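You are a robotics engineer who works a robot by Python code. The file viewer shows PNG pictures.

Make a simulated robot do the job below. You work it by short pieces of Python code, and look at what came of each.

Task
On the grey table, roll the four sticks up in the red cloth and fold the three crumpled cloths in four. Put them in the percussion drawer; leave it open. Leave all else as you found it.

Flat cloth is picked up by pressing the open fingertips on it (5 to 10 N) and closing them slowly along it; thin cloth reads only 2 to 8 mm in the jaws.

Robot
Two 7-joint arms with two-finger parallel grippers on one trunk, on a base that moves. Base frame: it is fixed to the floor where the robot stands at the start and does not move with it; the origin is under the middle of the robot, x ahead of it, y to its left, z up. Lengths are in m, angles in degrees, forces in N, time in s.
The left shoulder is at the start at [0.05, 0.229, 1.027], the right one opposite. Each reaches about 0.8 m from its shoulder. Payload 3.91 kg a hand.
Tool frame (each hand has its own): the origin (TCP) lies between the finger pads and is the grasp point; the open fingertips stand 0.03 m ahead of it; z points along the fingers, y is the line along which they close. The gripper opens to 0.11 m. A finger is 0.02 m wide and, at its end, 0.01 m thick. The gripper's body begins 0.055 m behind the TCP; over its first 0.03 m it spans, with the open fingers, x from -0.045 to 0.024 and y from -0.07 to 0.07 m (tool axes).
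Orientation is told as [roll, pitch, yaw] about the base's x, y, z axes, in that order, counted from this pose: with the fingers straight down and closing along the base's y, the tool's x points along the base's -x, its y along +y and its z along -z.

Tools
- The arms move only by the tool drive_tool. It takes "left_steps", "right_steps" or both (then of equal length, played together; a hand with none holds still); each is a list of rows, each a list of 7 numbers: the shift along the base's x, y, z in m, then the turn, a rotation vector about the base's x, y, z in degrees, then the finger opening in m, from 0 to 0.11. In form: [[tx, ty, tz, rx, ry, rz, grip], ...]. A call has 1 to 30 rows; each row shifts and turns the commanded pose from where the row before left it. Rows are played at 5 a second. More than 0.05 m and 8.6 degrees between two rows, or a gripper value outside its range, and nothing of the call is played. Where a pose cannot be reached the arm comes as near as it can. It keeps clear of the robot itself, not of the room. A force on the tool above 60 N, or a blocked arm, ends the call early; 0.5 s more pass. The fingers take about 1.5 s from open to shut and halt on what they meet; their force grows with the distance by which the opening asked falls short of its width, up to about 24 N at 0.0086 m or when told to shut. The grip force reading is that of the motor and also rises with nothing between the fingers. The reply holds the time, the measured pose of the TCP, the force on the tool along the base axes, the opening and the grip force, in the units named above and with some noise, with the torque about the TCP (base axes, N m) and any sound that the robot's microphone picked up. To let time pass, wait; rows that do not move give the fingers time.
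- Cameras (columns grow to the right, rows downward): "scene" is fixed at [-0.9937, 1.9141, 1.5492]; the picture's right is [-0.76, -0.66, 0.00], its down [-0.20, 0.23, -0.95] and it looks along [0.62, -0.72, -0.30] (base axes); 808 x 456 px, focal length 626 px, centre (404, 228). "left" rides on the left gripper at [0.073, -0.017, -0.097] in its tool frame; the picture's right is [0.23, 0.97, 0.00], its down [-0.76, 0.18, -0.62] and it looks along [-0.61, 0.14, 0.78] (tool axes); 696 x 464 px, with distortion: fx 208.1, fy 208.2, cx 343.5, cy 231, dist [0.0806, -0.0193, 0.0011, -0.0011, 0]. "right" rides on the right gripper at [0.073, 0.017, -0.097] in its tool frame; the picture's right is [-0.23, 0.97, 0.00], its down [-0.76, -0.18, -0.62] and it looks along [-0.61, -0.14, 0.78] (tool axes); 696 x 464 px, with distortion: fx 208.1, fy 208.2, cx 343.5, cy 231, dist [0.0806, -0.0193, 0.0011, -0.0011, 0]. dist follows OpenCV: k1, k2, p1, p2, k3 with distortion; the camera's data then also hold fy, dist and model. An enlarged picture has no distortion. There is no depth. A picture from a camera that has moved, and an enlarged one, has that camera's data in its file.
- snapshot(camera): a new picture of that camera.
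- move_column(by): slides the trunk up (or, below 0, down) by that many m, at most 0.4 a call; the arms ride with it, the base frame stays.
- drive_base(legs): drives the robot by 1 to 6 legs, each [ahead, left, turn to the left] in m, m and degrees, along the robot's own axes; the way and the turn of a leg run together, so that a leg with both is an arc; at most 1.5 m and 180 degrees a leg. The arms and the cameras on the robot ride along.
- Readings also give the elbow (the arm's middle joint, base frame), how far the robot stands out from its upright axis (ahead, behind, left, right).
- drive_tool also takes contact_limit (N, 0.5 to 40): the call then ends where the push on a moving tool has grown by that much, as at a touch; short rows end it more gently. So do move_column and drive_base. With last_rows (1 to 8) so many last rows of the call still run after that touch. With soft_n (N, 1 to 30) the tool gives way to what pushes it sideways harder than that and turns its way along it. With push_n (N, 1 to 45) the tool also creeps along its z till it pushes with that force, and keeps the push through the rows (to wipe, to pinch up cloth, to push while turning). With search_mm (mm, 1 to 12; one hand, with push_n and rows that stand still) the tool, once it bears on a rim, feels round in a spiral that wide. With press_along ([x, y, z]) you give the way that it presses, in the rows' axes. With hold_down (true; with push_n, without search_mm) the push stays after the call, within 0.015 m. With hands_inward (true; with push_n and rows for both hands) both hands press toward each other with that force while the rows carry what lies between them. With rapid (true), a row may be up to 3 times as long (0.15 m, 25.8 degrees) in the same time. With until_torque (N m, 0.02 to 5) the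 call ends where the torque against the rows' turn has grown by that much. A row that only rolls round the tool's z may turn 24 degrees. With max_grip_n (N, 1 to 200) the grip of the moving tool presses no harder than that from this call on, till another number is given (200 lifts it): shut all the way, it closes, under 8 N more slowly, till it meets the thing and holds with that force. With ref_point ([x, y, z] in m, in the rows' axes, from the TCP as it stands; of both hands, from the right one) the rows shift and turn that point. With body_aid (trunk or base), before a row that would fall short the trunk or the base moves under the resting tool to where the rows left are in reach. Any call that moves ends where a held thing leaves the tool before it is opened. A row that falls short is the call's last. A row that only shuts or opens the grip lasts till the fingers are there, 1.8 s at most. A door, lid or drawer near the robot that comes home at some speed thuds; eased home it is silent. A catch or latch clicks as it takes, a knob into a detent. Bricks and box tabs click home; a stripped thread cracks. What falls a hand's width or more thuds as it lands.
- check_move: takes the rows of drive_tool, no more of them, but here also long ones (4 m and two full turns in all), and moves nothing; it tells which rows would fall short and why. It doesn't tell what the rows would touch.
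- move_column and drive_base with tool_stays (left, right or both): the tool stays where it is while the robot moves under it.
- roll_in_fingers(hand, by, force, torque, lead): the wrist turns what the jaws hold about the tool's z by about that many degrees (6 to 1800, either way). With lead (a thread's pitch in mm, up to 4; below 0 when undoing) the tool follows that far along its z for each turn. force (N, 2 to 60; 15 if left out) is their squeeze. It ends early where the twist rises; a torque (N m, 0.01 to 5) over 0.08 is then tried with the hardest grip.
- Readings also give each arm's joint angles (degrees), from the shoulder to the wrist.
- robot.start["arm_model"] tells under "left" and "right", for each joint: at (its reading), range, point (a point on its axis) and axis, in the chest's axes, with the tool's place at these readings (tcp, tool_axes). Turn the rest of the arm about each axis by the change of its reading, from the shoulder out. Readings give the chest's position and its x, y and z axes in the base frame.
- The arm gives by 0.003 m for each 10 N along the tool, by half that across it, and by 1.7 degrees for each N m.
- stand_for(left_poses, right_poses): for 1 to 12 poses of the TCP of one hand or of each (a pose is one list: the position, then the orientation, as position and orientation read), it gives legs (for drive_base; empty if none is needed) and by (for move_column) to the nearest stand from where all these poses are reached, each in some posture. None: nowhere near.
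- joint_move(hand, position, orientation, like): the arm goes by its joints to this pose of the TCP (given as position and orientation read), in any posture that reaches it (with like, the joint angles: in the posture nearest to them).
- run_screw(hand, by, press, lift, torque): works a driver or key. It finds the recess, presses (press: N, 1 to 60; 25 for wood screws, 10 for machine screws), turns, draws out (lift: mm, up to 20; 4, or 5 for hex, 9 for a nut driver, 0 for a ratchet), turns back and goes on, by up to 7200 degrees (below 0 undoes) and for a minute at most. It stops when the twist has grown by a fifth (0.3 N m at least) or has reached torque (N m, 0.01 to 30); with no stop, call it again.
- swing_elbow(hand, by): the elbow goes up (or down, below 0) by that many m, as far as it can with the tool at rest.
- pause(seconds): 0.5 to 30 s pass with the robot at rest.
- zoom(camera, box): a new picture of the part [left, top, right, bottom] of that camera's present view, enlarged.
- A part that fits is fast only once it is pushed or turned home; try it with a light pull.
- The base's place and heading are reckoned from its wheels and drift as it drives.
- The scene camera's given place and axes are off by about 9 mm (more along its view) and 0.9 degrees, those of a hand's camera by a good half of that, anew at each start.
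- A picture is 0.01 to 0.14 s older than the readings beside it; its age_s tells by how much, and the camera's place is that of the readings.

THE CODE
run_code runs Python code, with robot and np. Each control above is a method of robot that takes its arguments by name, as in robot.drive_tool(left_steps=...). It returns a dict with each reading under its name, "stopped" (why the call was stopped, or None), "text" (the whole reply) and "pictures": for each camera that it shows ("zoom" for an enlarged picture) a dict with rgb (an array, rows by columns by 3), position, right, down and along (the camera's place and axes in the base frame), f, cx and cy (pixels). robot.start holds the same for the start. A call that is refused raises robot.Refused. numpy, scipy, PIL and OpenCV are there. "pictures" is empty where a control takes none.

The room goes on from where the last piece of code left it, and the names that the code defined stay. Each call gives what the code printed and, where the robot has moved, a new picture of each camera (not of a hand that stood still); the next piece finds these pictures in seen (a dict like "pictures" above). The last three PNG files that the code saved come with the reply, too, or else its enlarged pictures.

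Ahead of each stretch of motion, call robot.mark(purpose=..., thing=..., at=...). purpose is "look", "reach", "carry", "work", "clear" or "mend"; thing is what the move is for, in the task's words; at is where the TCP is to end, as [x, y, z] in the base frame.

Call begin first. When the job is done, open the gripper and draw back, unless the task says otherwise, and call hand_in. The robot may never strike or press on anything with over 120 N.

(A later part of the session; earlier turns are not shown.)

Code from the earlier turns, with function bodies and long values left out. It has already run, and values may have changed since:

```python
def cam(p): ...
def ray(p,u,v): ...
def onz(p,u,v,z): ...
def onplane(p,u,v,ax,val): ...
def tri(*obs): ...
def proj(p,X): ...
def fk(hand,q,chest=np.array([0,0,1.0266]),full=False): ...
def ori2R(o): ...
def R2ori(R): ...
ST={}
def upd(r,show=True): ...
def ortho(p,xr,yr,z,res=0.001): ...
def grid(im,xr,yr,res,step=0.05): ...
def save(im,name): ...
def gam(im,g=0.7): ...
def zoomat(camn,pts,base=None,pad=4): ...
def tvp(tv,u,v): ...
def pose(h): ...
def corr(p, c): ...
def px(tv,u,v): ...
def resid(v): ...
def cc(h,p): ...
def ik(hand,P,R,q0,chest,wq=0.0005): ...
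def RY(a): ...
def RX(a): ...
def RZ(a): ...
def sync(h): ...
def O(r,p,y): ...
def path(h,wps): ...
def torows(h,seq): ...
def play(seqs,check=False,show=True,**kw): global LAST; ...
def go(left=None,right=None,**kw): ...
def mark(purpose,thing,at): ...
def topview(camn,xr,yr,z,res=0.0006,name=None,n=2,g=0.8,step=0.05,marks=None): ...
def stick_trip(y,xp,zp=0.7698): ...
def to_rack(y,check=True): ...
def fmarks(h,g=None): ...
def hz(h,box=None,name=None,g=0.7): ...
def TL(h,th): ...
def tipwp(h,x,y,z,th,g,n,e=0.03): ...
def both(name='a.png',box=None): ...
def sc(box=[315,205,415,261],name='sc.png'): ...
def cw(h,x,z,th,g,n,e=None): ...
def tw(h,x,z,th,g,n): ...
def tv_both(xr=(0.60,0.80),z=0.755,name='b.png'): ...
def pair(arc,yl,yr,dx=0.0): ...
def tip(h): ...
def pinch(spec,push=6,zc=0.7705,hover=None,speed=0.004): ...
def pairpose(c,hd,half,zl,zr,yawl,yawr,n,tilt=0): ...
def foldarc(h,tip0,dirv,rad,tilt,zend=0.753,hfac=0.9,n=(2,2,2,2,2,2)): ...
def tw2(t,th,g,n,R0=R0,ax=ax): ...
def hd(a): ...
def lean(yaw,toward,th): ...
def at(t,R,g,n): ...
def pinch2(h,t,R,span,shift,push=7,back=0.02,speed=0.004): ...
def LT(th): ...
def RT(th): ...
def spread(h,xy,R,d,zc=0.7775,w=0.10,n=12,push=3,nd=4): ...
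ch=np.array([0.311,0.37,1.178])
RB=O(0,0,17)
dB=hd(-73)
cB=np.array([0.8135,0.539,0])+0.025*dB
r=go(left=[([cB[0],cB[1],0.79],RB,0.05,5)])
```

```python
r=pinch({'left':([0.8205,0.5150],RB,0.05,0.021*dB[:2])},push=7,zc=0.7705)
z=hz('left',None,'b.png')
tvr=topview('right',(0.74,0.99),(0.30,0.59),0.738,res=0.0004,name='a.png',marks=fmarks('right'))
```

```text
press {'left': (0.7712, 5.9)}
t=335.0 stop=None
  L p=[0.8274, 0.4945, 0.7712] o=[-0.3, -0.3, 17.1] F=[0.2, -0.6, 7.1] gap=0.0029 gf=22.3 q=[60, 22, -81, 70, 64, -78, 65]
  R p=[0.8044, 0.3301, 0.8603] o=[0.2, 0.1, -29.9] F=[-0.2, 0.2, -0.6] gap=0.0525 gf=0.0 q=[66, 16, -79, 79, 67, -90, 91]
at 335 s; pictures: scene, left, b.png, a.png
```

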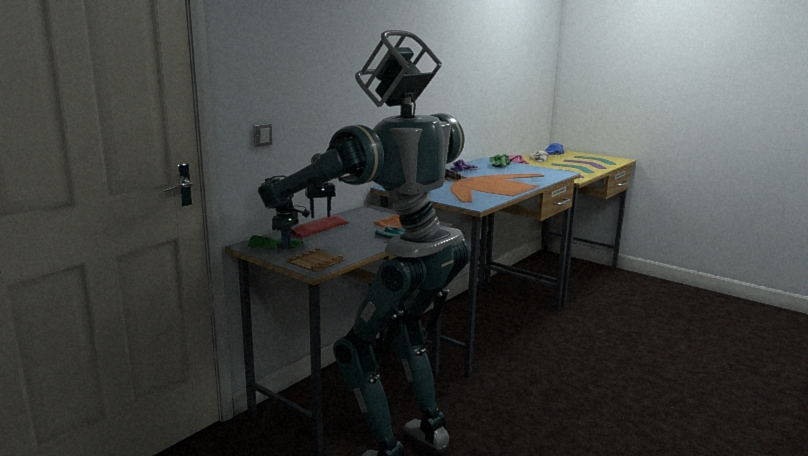

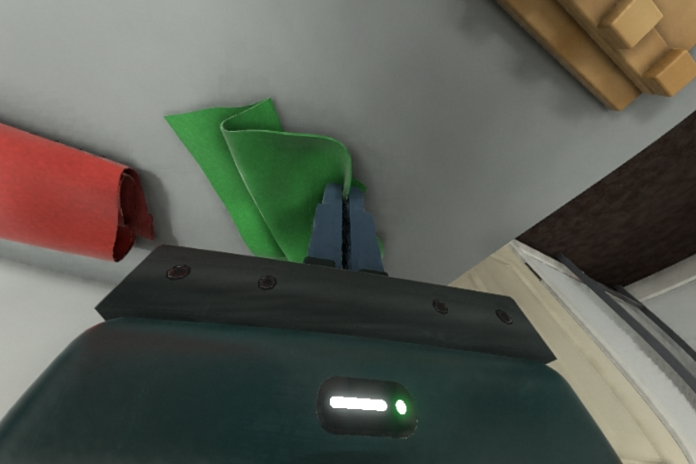

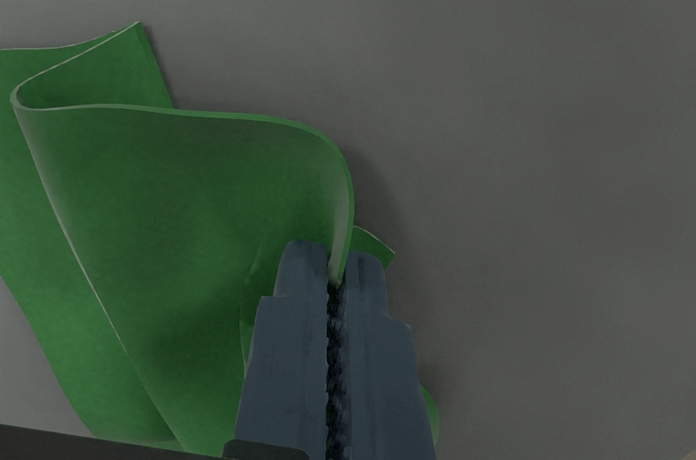

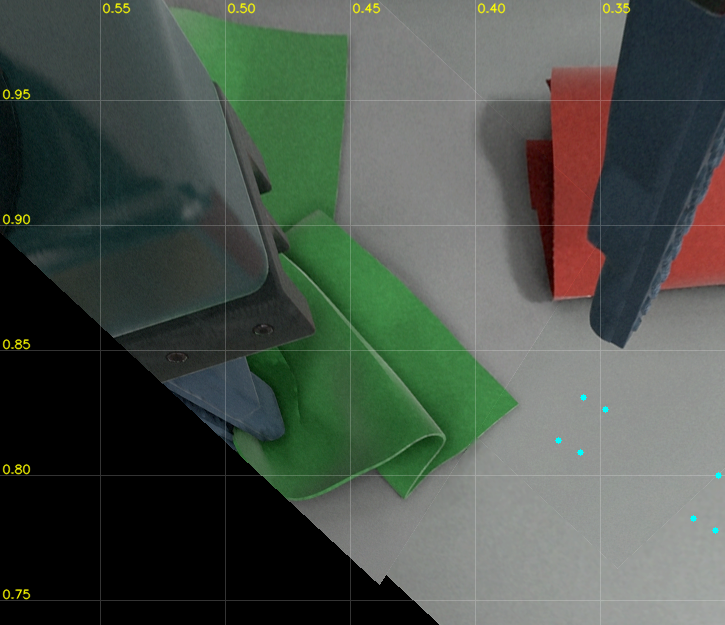

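```python
mark('work','green cloth',[0.79,0.57,0.815])
r=go(left=[([0.822,0.505,0.795],None,None,2),([0.79,0.572,0.815],lean(28,110,8),None,5)],right=[([0.83,0.385,0.83],O(0,0,-22),0.05,7)])
tvr=topview('right',(0.74,0.99),(0.33,0.62),0.738,res=0.0004,name='a.png',marks=fmarks('right'))
_=sc([240,215,320,265],'c.png')
```

```text
t=337.1 stop=None
  L p=[0.7893, 0.573, 0.8131] o=[-7.6, 1.5, 27.5] F=[0.6, 0.0, -0.3] gap=0.0027 gf=21.5 q=[56, 43, -74, 91, 69, -76, 73]
  R p=[0.8303, 0.3853, 0.8299] o=[0.0, 0.1, -22.1] F=[0.2, 0.5, -0.3] gap=0.0495 gf=0.1 q=[66, 3, -80, 60, 65, -85, 78]
  off left [-0.7  1.  -1.9] 0.7
at 337 s; pictures: scene, right, left, a.png, c.png
```

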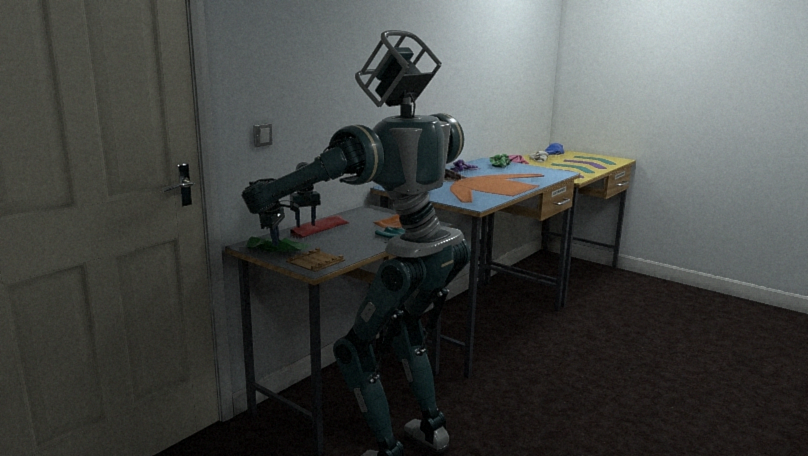

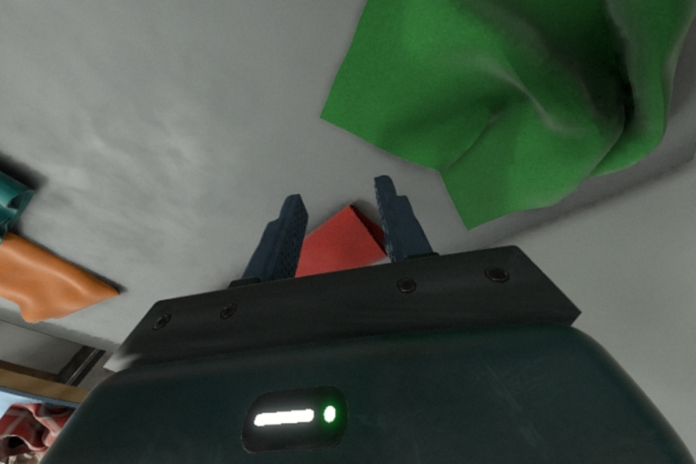

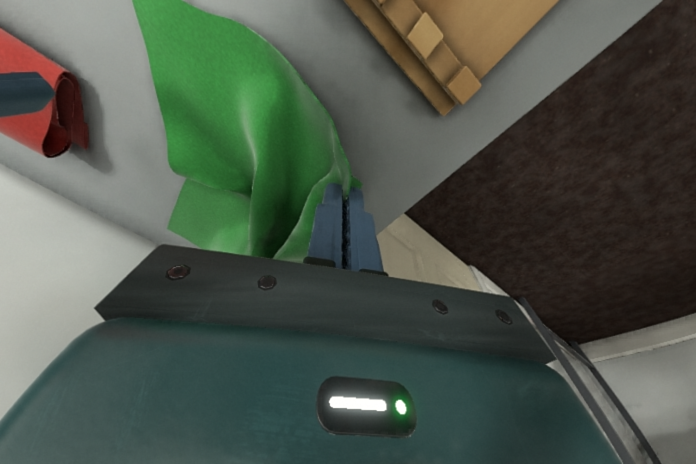

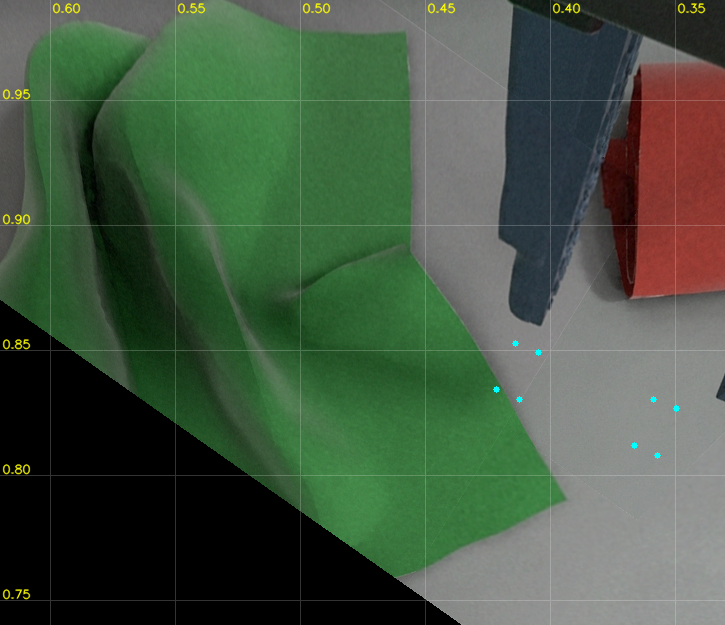

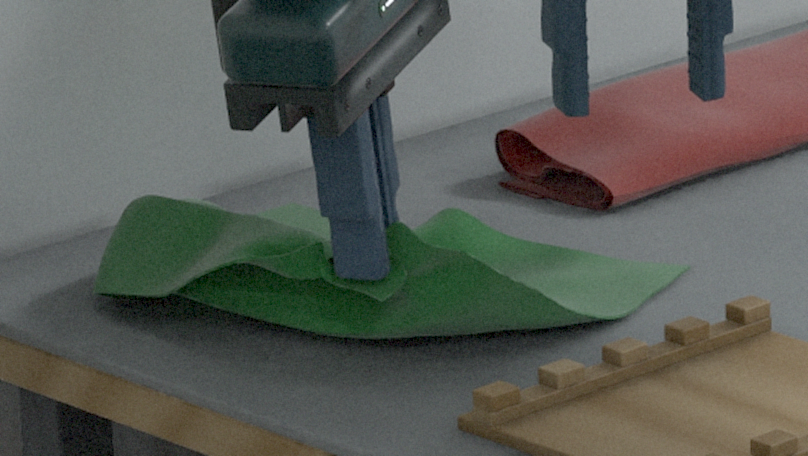

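```python
RA=O(0,0,-12);dA=hd(78)
cA=np.array([0.793,0.405,0])+0.025*dA
tl=tip('left')
mark('reach','green cloth',[cA[0],cA[1],0.771])
r=go(left=[at(tl,lean(30,110,22),None,5)],right=[([cA[0],cA[1],0.792],RA,0.05,5)])
tvr=topview('right',(0.72,0.88),(0.35,0.53),0.738,res=0.0003,name='a.png',marks=fmarks('right'))
_=sc([240,175,340,265],'c.png')
```

```text
t=338.8 stop=None
  L p=[0.7872, 0.5794, 0.8111] o=[-21.4, 3.8, 29.1] F=[0.5, -0.2, -0.8] gap=0.0027 gf=22.2 q=[50, 50, -70, 94, 76, -62, 67]
  R p=[0.7984, 0.4302, 0.7918] o=[0.0, 0.1, -11.9] F=[0.0, 0.1, -0.4] gap=0.0495 gf=0.1 q=[63, -3, -85, 56, 64, -80, 73]
  off left [-0.4  0.8 -2. ] 0.4
at 339 s; pictures: scene, right, left, a.png, c.png
```

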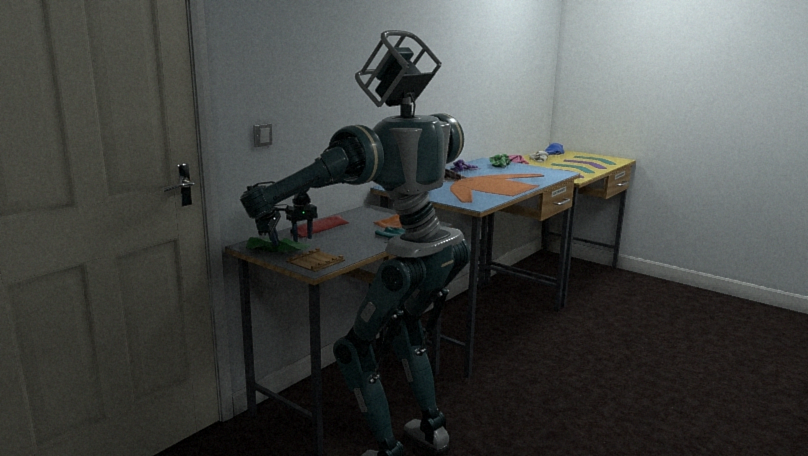

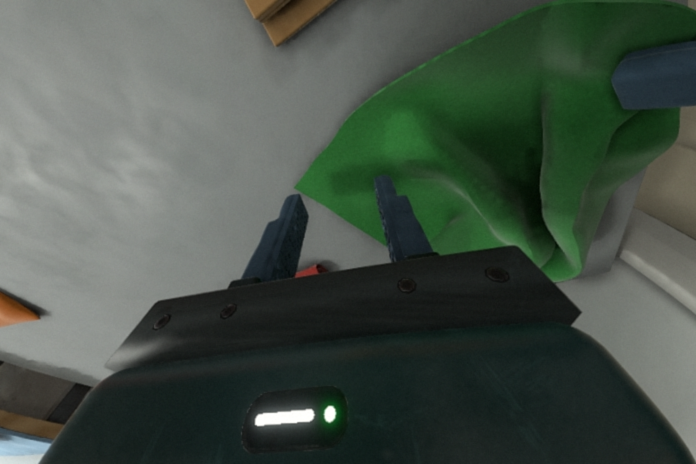

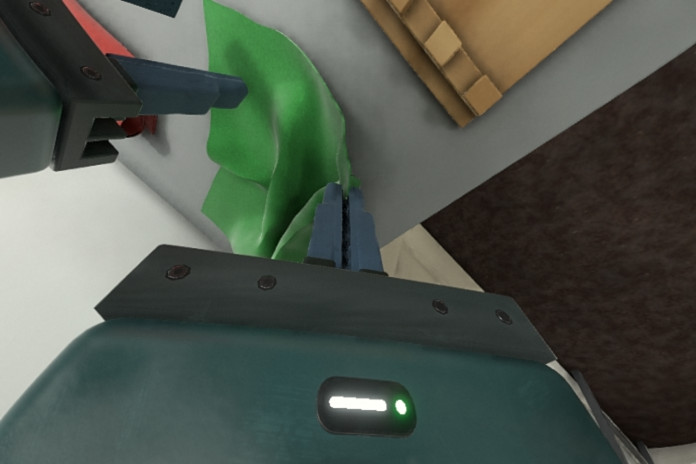

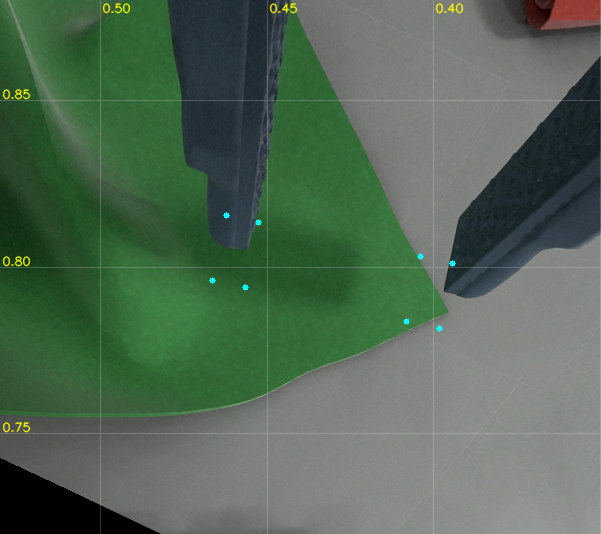

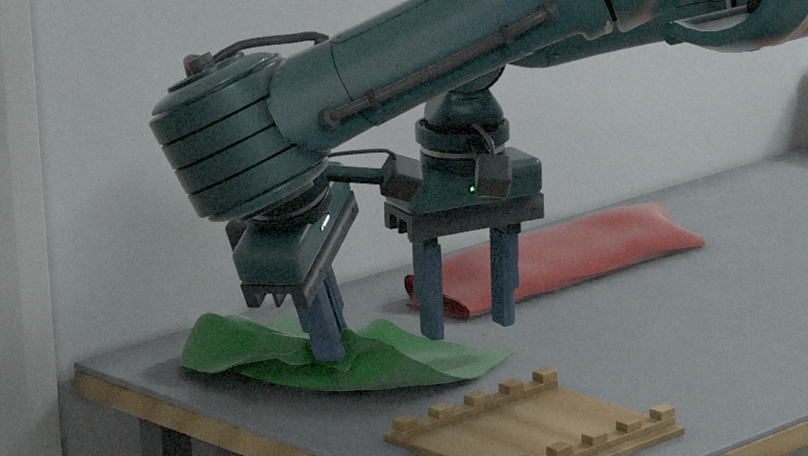

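```python
r=pinch({'right':([0.7965,0.4322],RA,0.05,0.019*dA[:2])},push=7,zc=0.7705)
both('a.png')
```

```text
press {'right': (0.7688, 10.8)}
t=344.7 stop=None
  L p=[0.7872, 0.5796, 0.8117] o=[-21.3, 3.7, 29.0] F=[0.1, -0.1, -0.6] gap=0.0027 gf=21.8 q=[50, 50, -70, 94, 76, -62, 67]
  R p=[0.8009, 0.4521, 0.7691] o=[-0.1, 0.0, -12.0] F=[-0.5, -0.5, 5.7] gap=0.0022 gf=23.8 q=[61, -10, -85, 45, 63, -77, 69]
at 345 s; pictures: scene, right, a.png
```

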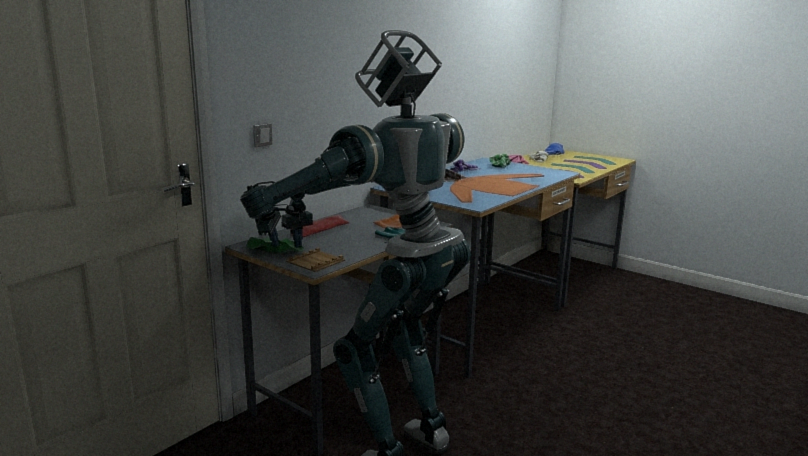

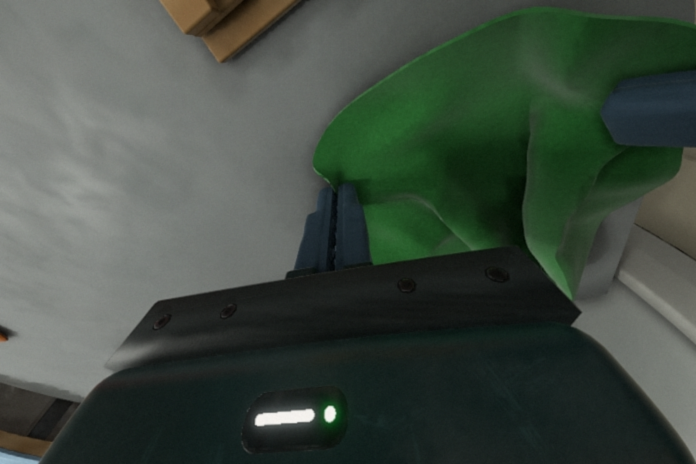

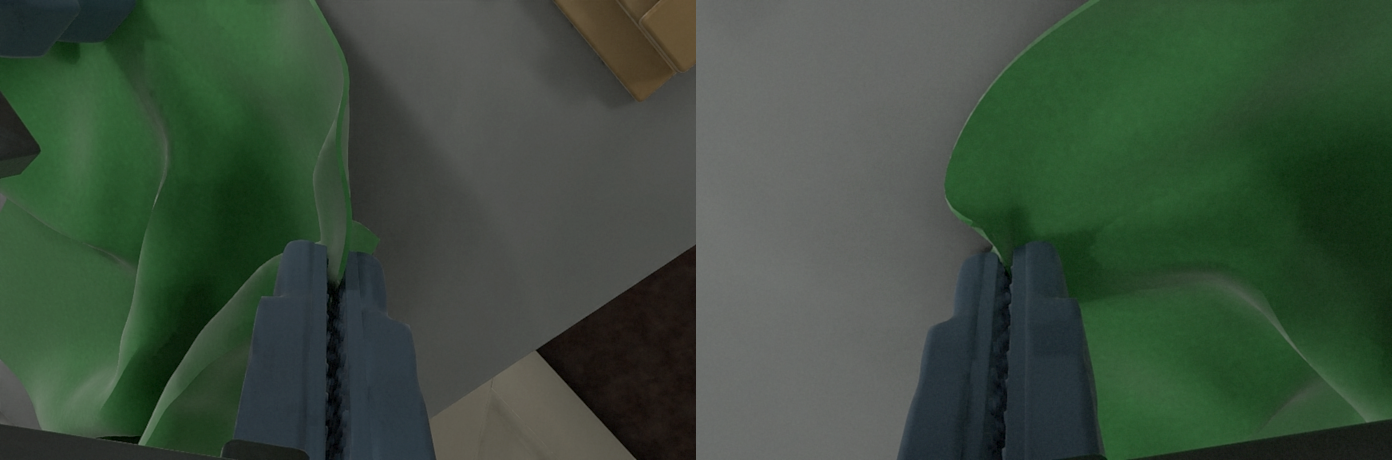

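```python
def pair(c,half=0.071,yaw=30,ln=18,n=3,pitch=0,rot=0):
    c=np.array(c,float);u=hd(90+rot)
    Rl=RZ(rot)@RY(pitch)@lean(yaw,90,ln);Rr=RZ(rot)@RY(pitch)@lean(-yaw-4,-90,ln)
    return at(c+half*u,Rl,None,n),at(c-half*u,Rr,None,n)
def gop(ws,**k): return go(left=[w[0] for w in ws],right=[w[1] for w in ws],**k)
print(tip('left'),tip('right'))
ws=[pair([0.80,0.505,0.83],half=0.066,yaw=22,ln=16,n=4),pair([0.79,0.45,0.945],n=4),pair([0.73,0.33,0.99],n=4),pair([0.635,0.29,0.99],n=4)]
_=gop(ws,check=True)
```

```text
[0.7914 0.5681 0.7853] [0.8009 0.452  0.7371]
left rows 16 max step 0.041 2.8
right rows 16 max step 0.041 5.3
every row is in reach
at 345 s; pictures: scene
```

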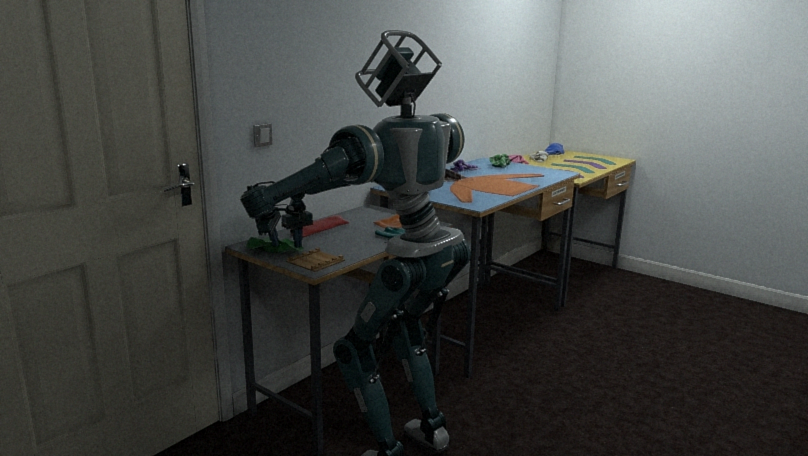

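```python
mark('work','green cloth',ws[-1][0][0])
r=gop(ws)
_=sc([290,130,420,265],'c.png')
```

```text
t=348.4 stop=None
  L p=[0.6342, 0.3713, 1.0158] o=[-15.7, 9.2, 28.6] F=[0.0, 0.2, -0.3] gap=0.0027 gf=22.2 q=[73, 25, -70, 124, 83, -91, 125]
  R p=[0.6335, 0.2097, 1.0173] o=[15.1, 10.0, -32.5] F=[0.4, 0.1, -0.4] gap=0.0022 gf=23.4 q=[60, 58, -52, 135, 93, -92, 106]
  off left [-0.8  1.  -2.7] 0.4
  off right [-1.5 -0.  -1.2] 0.2
at 349 s; pictures: scene, right, left, c.png
```

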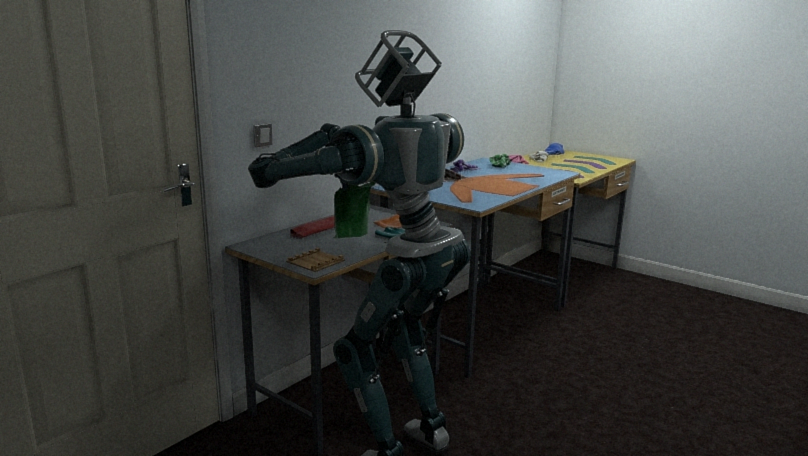

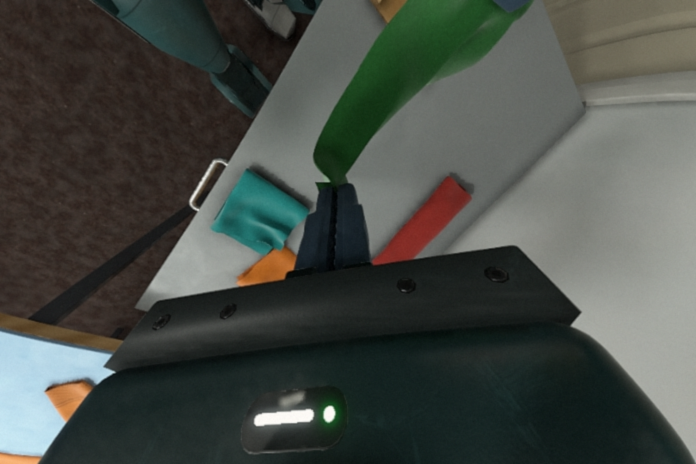

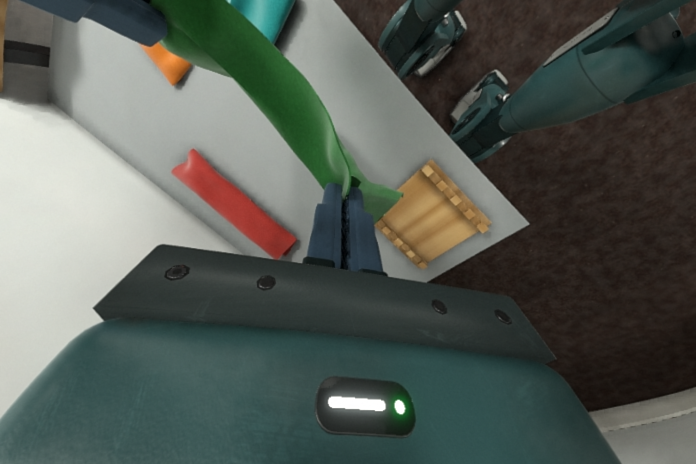

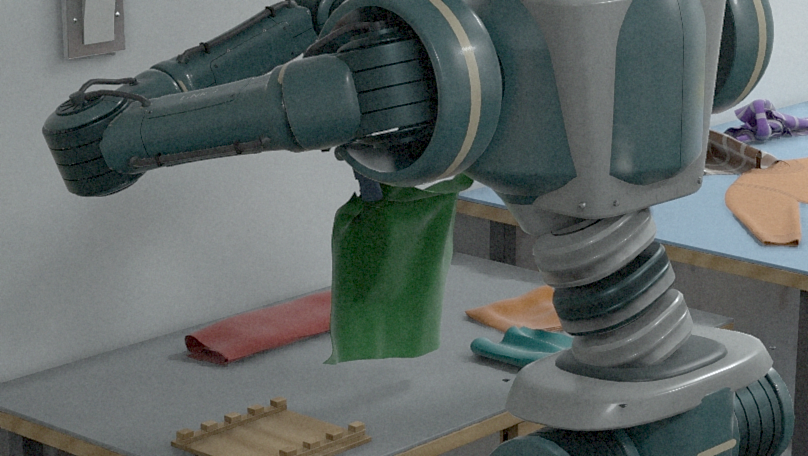

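```python
pS=sc([325,175,385,245],'c.png')
pL=cc('left',hz('left',[130,0,470,228],'a.png'))
pR=cc('right',hz('right',[290,0,590,200],'b.png'))
```

```text
at 352 s; pictures: c.png, a.png, b.png
```

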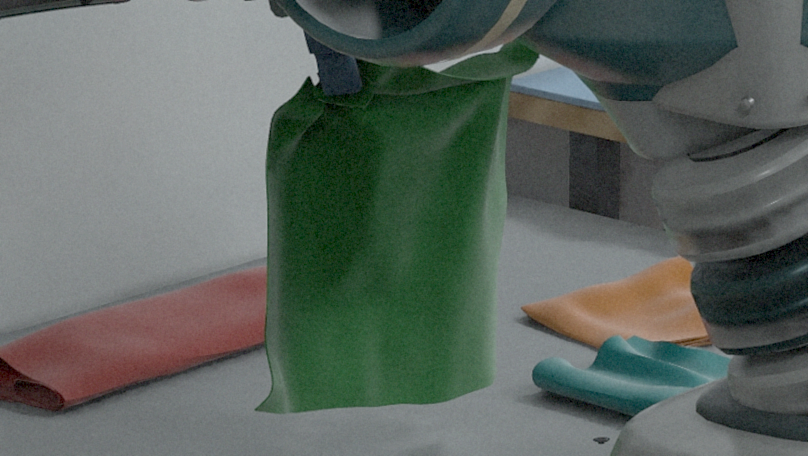

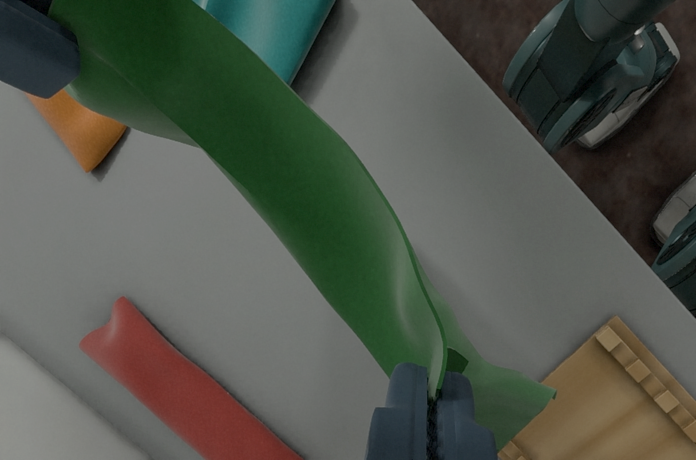

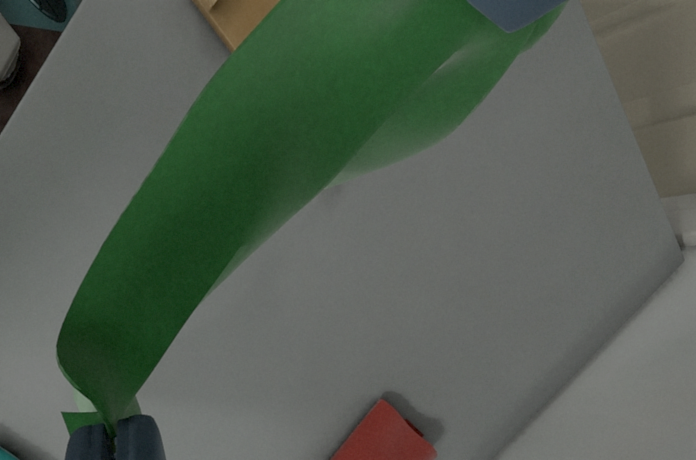

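```python
ws=[pair([0.655,0.29,0.95],n=3),pair([0.705,0.29,0.895],n=3),pair([0.77,0.29,0.848],n=3),pair([0.83,0.29,0.818],n=3)]
mark('work','green cloth',ws[-1][0][0])
r=gop(ws)
_=sc([290,185,400,265],'c.png')
tvl=topview('left',(0.60,0.90),(0.12,0.46),0.738,res=0.0005,name='a.png',marks=fmarks('left')+fmarks('right'))
tvr=topview('right',(0.60,0.90),(0.12,0.46),0.738,res=0.0005,name='b.png',marks=fmarks('left')+fmarks('right'))
```

```text
t=355.2 stop=None
  L p=[0.8294, 0.3713, 0.8444] o=[-15.5, 9.2, 28.5] F=[0.0, 0.1, -0.5] gap=0.0027 gf=22.1 q=[64, 14, -76, 70, 75, -73, 81]
  R p=[0.8291, 0.2092, 0.8451] o=[15.1, 9.8, -32.5] F=[0.2, 0.1, -0.5] gap=0.0022 gf=24.0 q=[54, 36, -62, 81, 75, -79, 71]
  off left [-0.6  1.  -2.1] 0.5
  off right [-0.9 -0.5 -1.4] 0.2
at 355 s; pictures: scene, right, left, c.png, a.png, b.png
```

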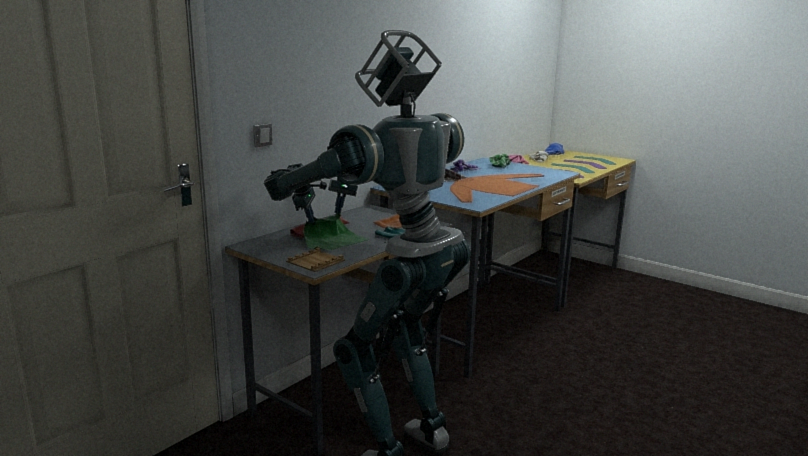

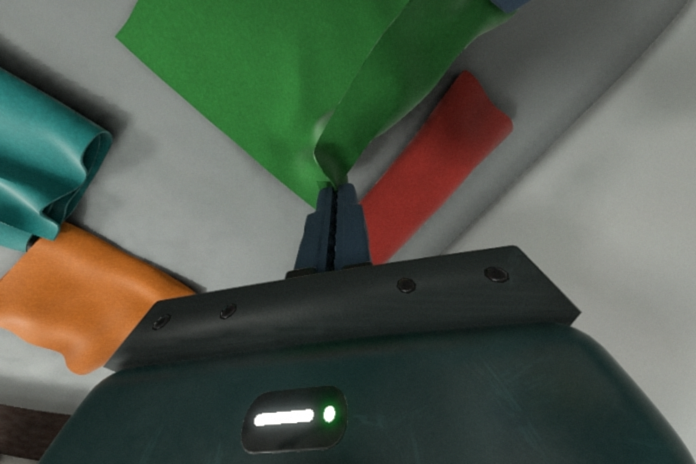

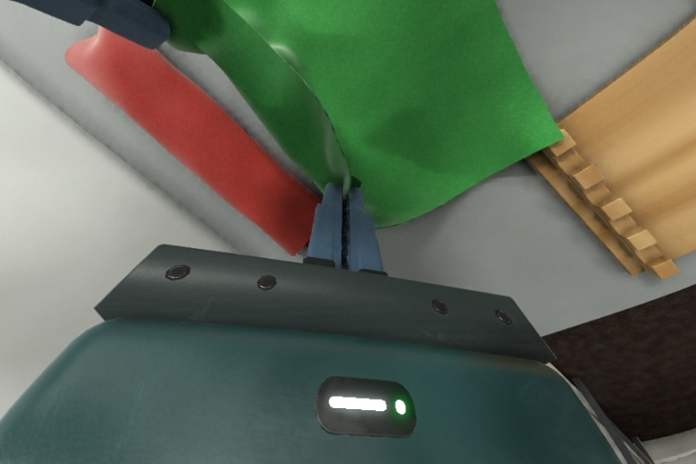

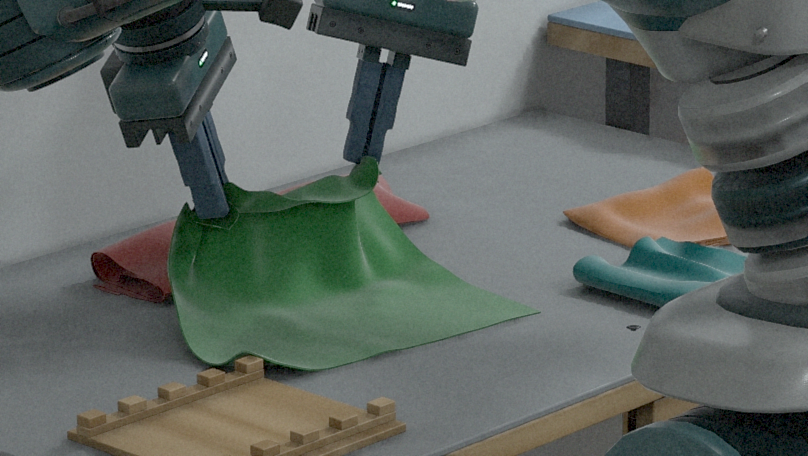

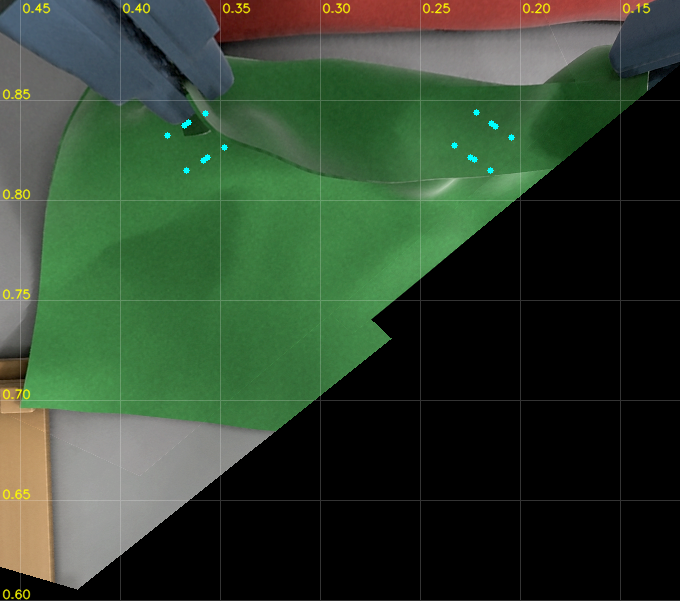

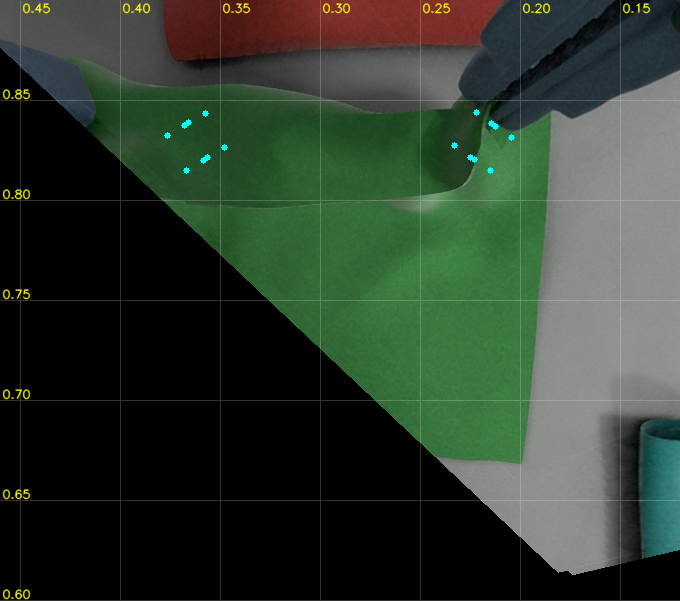

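```python
ws=[pair([0.856,0.278,0.82],n=4,rot=-3)]
mark('work','green cloth',ws[-1][0][0])
r=gop(ws)
_=sc([290,185,400,265],'c.png')
tvl=topview('left',(0.60,0.90),(0.12,0.46),0.738,res=0.0005,name='a.png',marks=fmarks('left')+fmarks('right'))
tvr=topview('right',(0.60,0.90),(0.12,0.46),0.738,res=0.0005,name='b.png',marks=fmarks('left')+fmarks('right'))
```

```text
t=356.4 stop=None
  L p=[0.8593, 0.359, 0.8468] o=[-15.8, 9.3, 25.4] F=[0.1, 0.0, -0.5] gap=0.0027 gf=21.9 q=[66, 8, -75, 57, 78, -74, 71]
  R p=[0.851, 0.1973, 0.8474] o=[15.0, 9.9, -35.7] F=[0.3, 0.0, -0.3] gap=0.0022 gf=24.2 q=[56, 34, -61, 76, 76, -80, 70]
  off left [-0.9  0.8 -1.7] 0.6
at 357 s; pictures: scene, right, left, c.png, a.png, b.png
```

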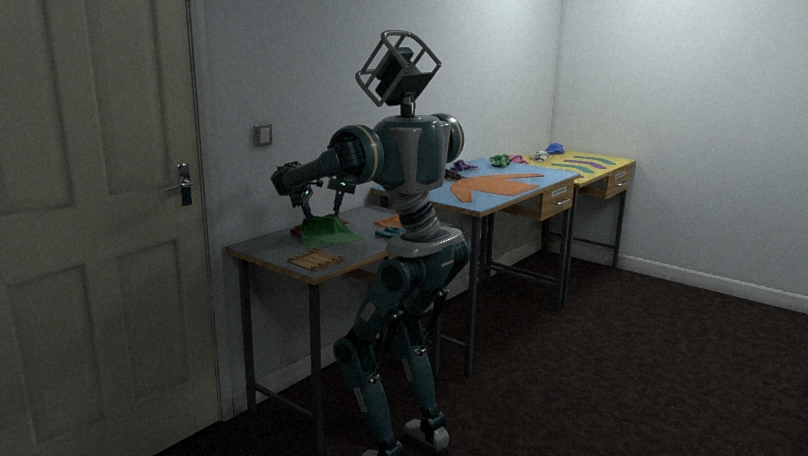

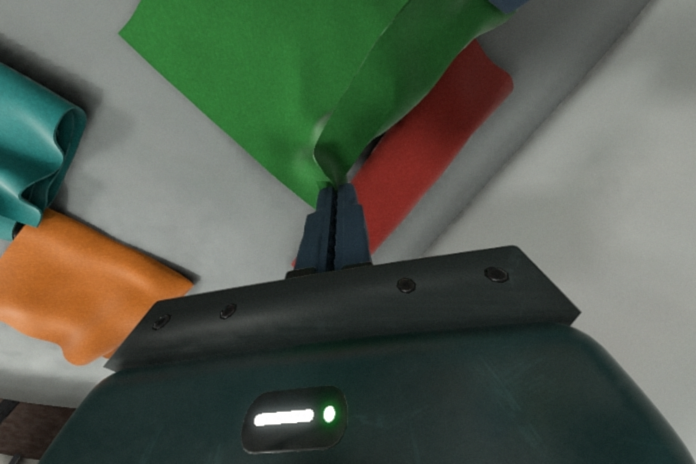

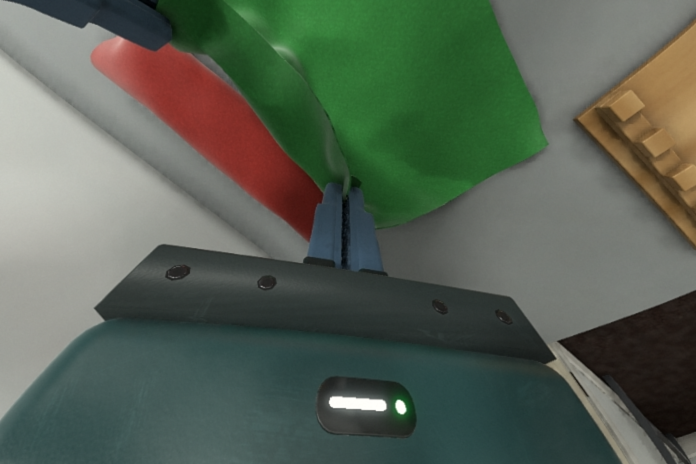

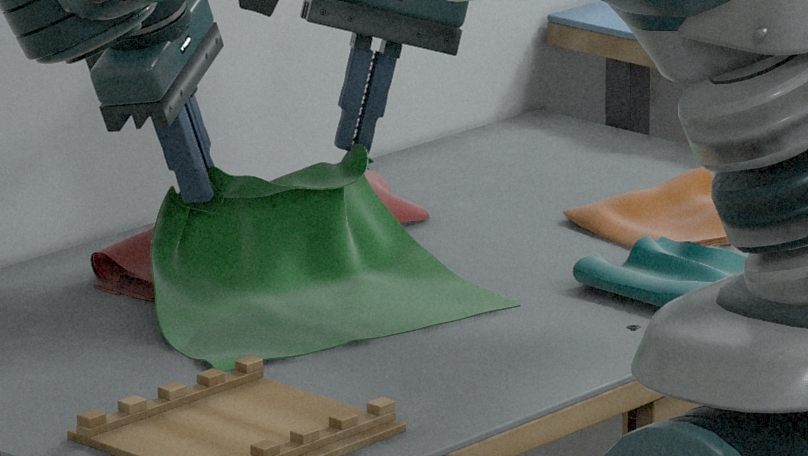

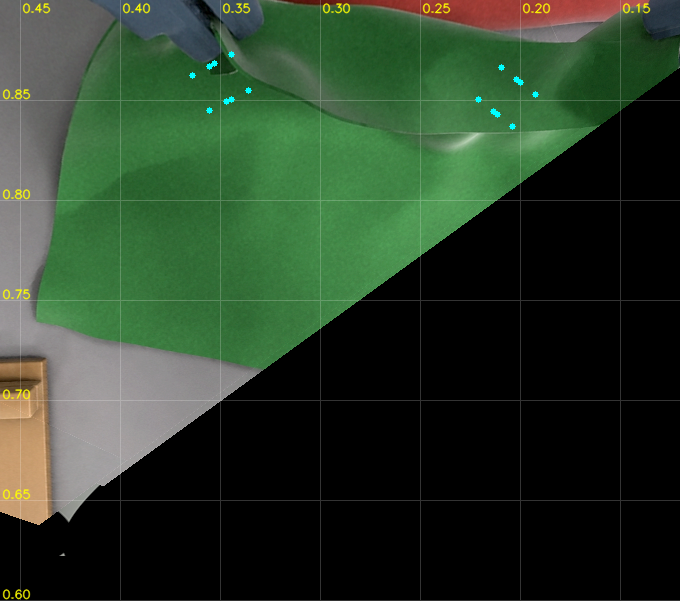

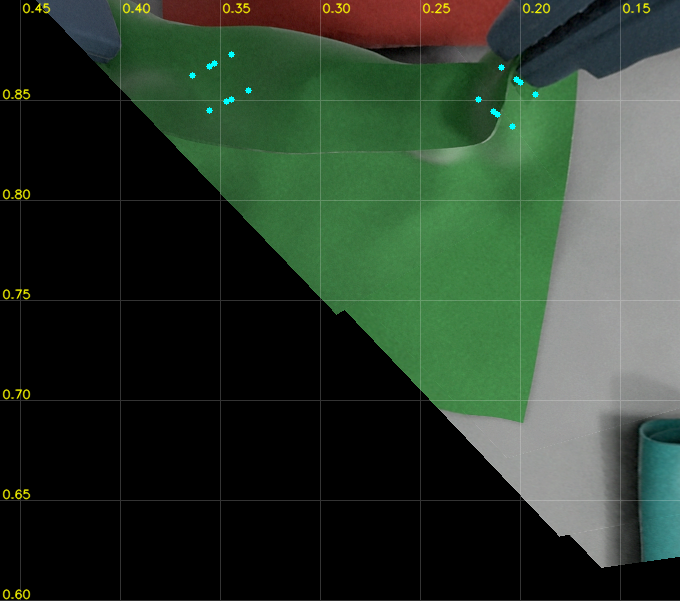

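```python
ws=[pair([0.83,0.294,0.826],n=2,rot=-7),pair([0.79,0.305,0.807],n=2,rot=-10.5),pair([0.761,0.311,0.778],n=2,rot=-11.5),pair([0.747,0.3135,0.752],n=3,rot=-11.5)]
mark('work','green cloth',ws[-1][0][0])
r=gop(ws)
_=sc([290,185,400,265],'c.png')
tvl=topview('left',(0.62,0.90),(0.14,0.48),0.738,res=0.0005,name='a.png',marks=fmarks('left')+fmarks('right'))
tvr=topview('right',(0.62,0.90),(0.14,0.48),0.738,res=0.0005,name='b.png',marks=fmarks('left')+fmarks('right'))
```

```text
t=358.9 stop=None
  L p=[0.7627, 0.3935, 0.7778] o=[-15.7, 9.2, 17.0] F=[0.1, 0.1, 0.2] gap=0.0027 gf=22.5 q=[56, 21, -81, 81, 73, -69, 74]
  R p=[0.7298, 0.2343, 0.7796] o=[15.2, 9.9, -44.2] F=[0.5, 0.0, 0.2] gap=0.0022 gf=24.0 q=[40, 42, -66, 102, 62, -68, 97]
  off left [-0.3  1.3 -2.7] 0.4
  off right [-1.2 -0.5 -0.9] 0.1
at 359 s; pictures: scene, right, left, c.png, a.png, b.png
```

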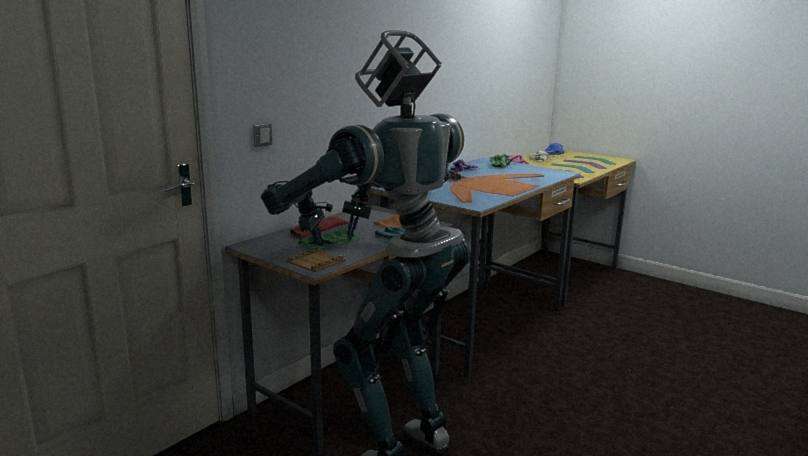

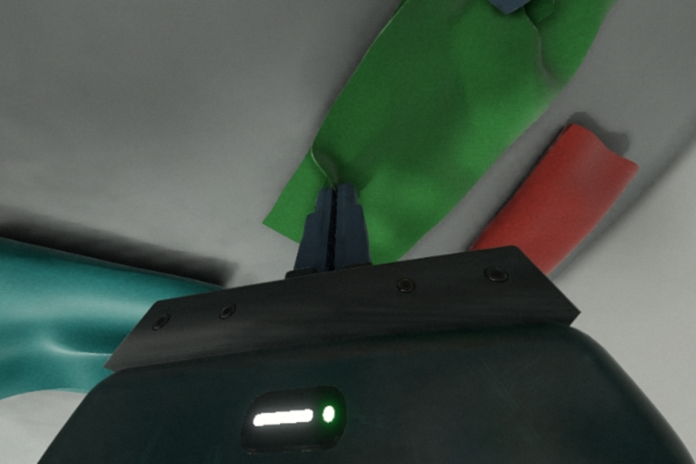

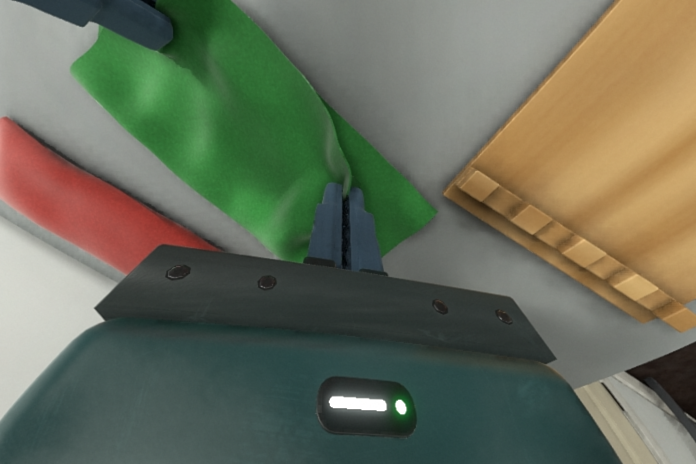

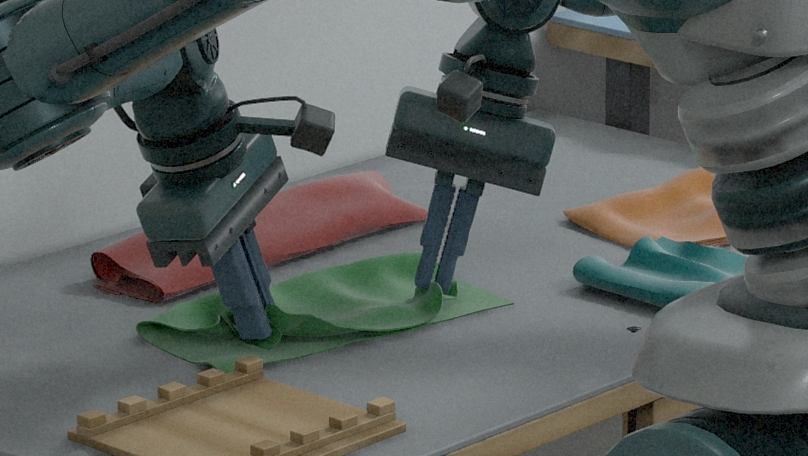

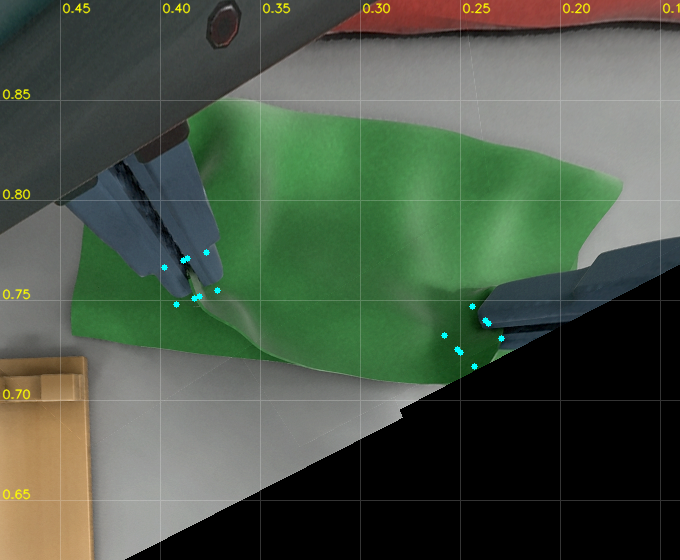

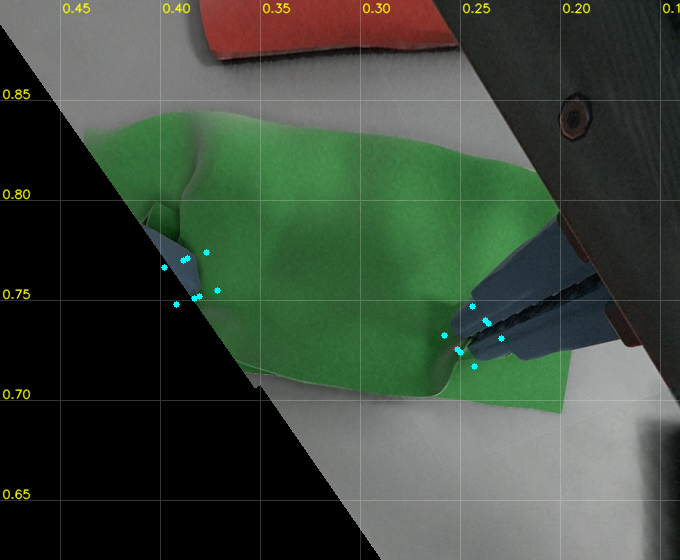

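```python
ws=[pair([0.747,0.3135,0.7435],n=3,rot=-11.5,ln=8)]
r=gop(ws,show=False)
r=go(left=[(None,None,None,2)],right=[(None,None,None,2)],push_n=3)
sync('left');sync('right')
tl=tip('left');tr=tip('right');print(tl,tr)
Rl=O(0,0,18.5);Rr=O(0,0,-45.5)
print(ST['left_contact_force'],ST['right_contact_force'])
```

```text
t=360.7 stop=None
  L p=[0.762, 0.3878, 0.7719] o=[-6.7, 4.1, 18.2] F=[-0.2, 0.2, 2.6] gap=0.0027 gf=22.3 q=[58, 16, -85, 79, 66, -74, 81]
  R p=[0.7314, 0.2397, 0.7717] o=[6.8, 4.6, -45.1] F=[0.2, 0.3, 2.0] gap=0.0022 gf=23.9 q=[45, 37, -71, 98, 57, -77, 102]
  off right [-0.6 -0.1 -1.5] 0.2
[0.7611 0.3838 0.7422] [0.7322 0.2439 0.742 ]
[-0.2, 0.2, 2.6] [0.2, 0.3, 2.0]
at 361 s; pictures: scene, right, left
```

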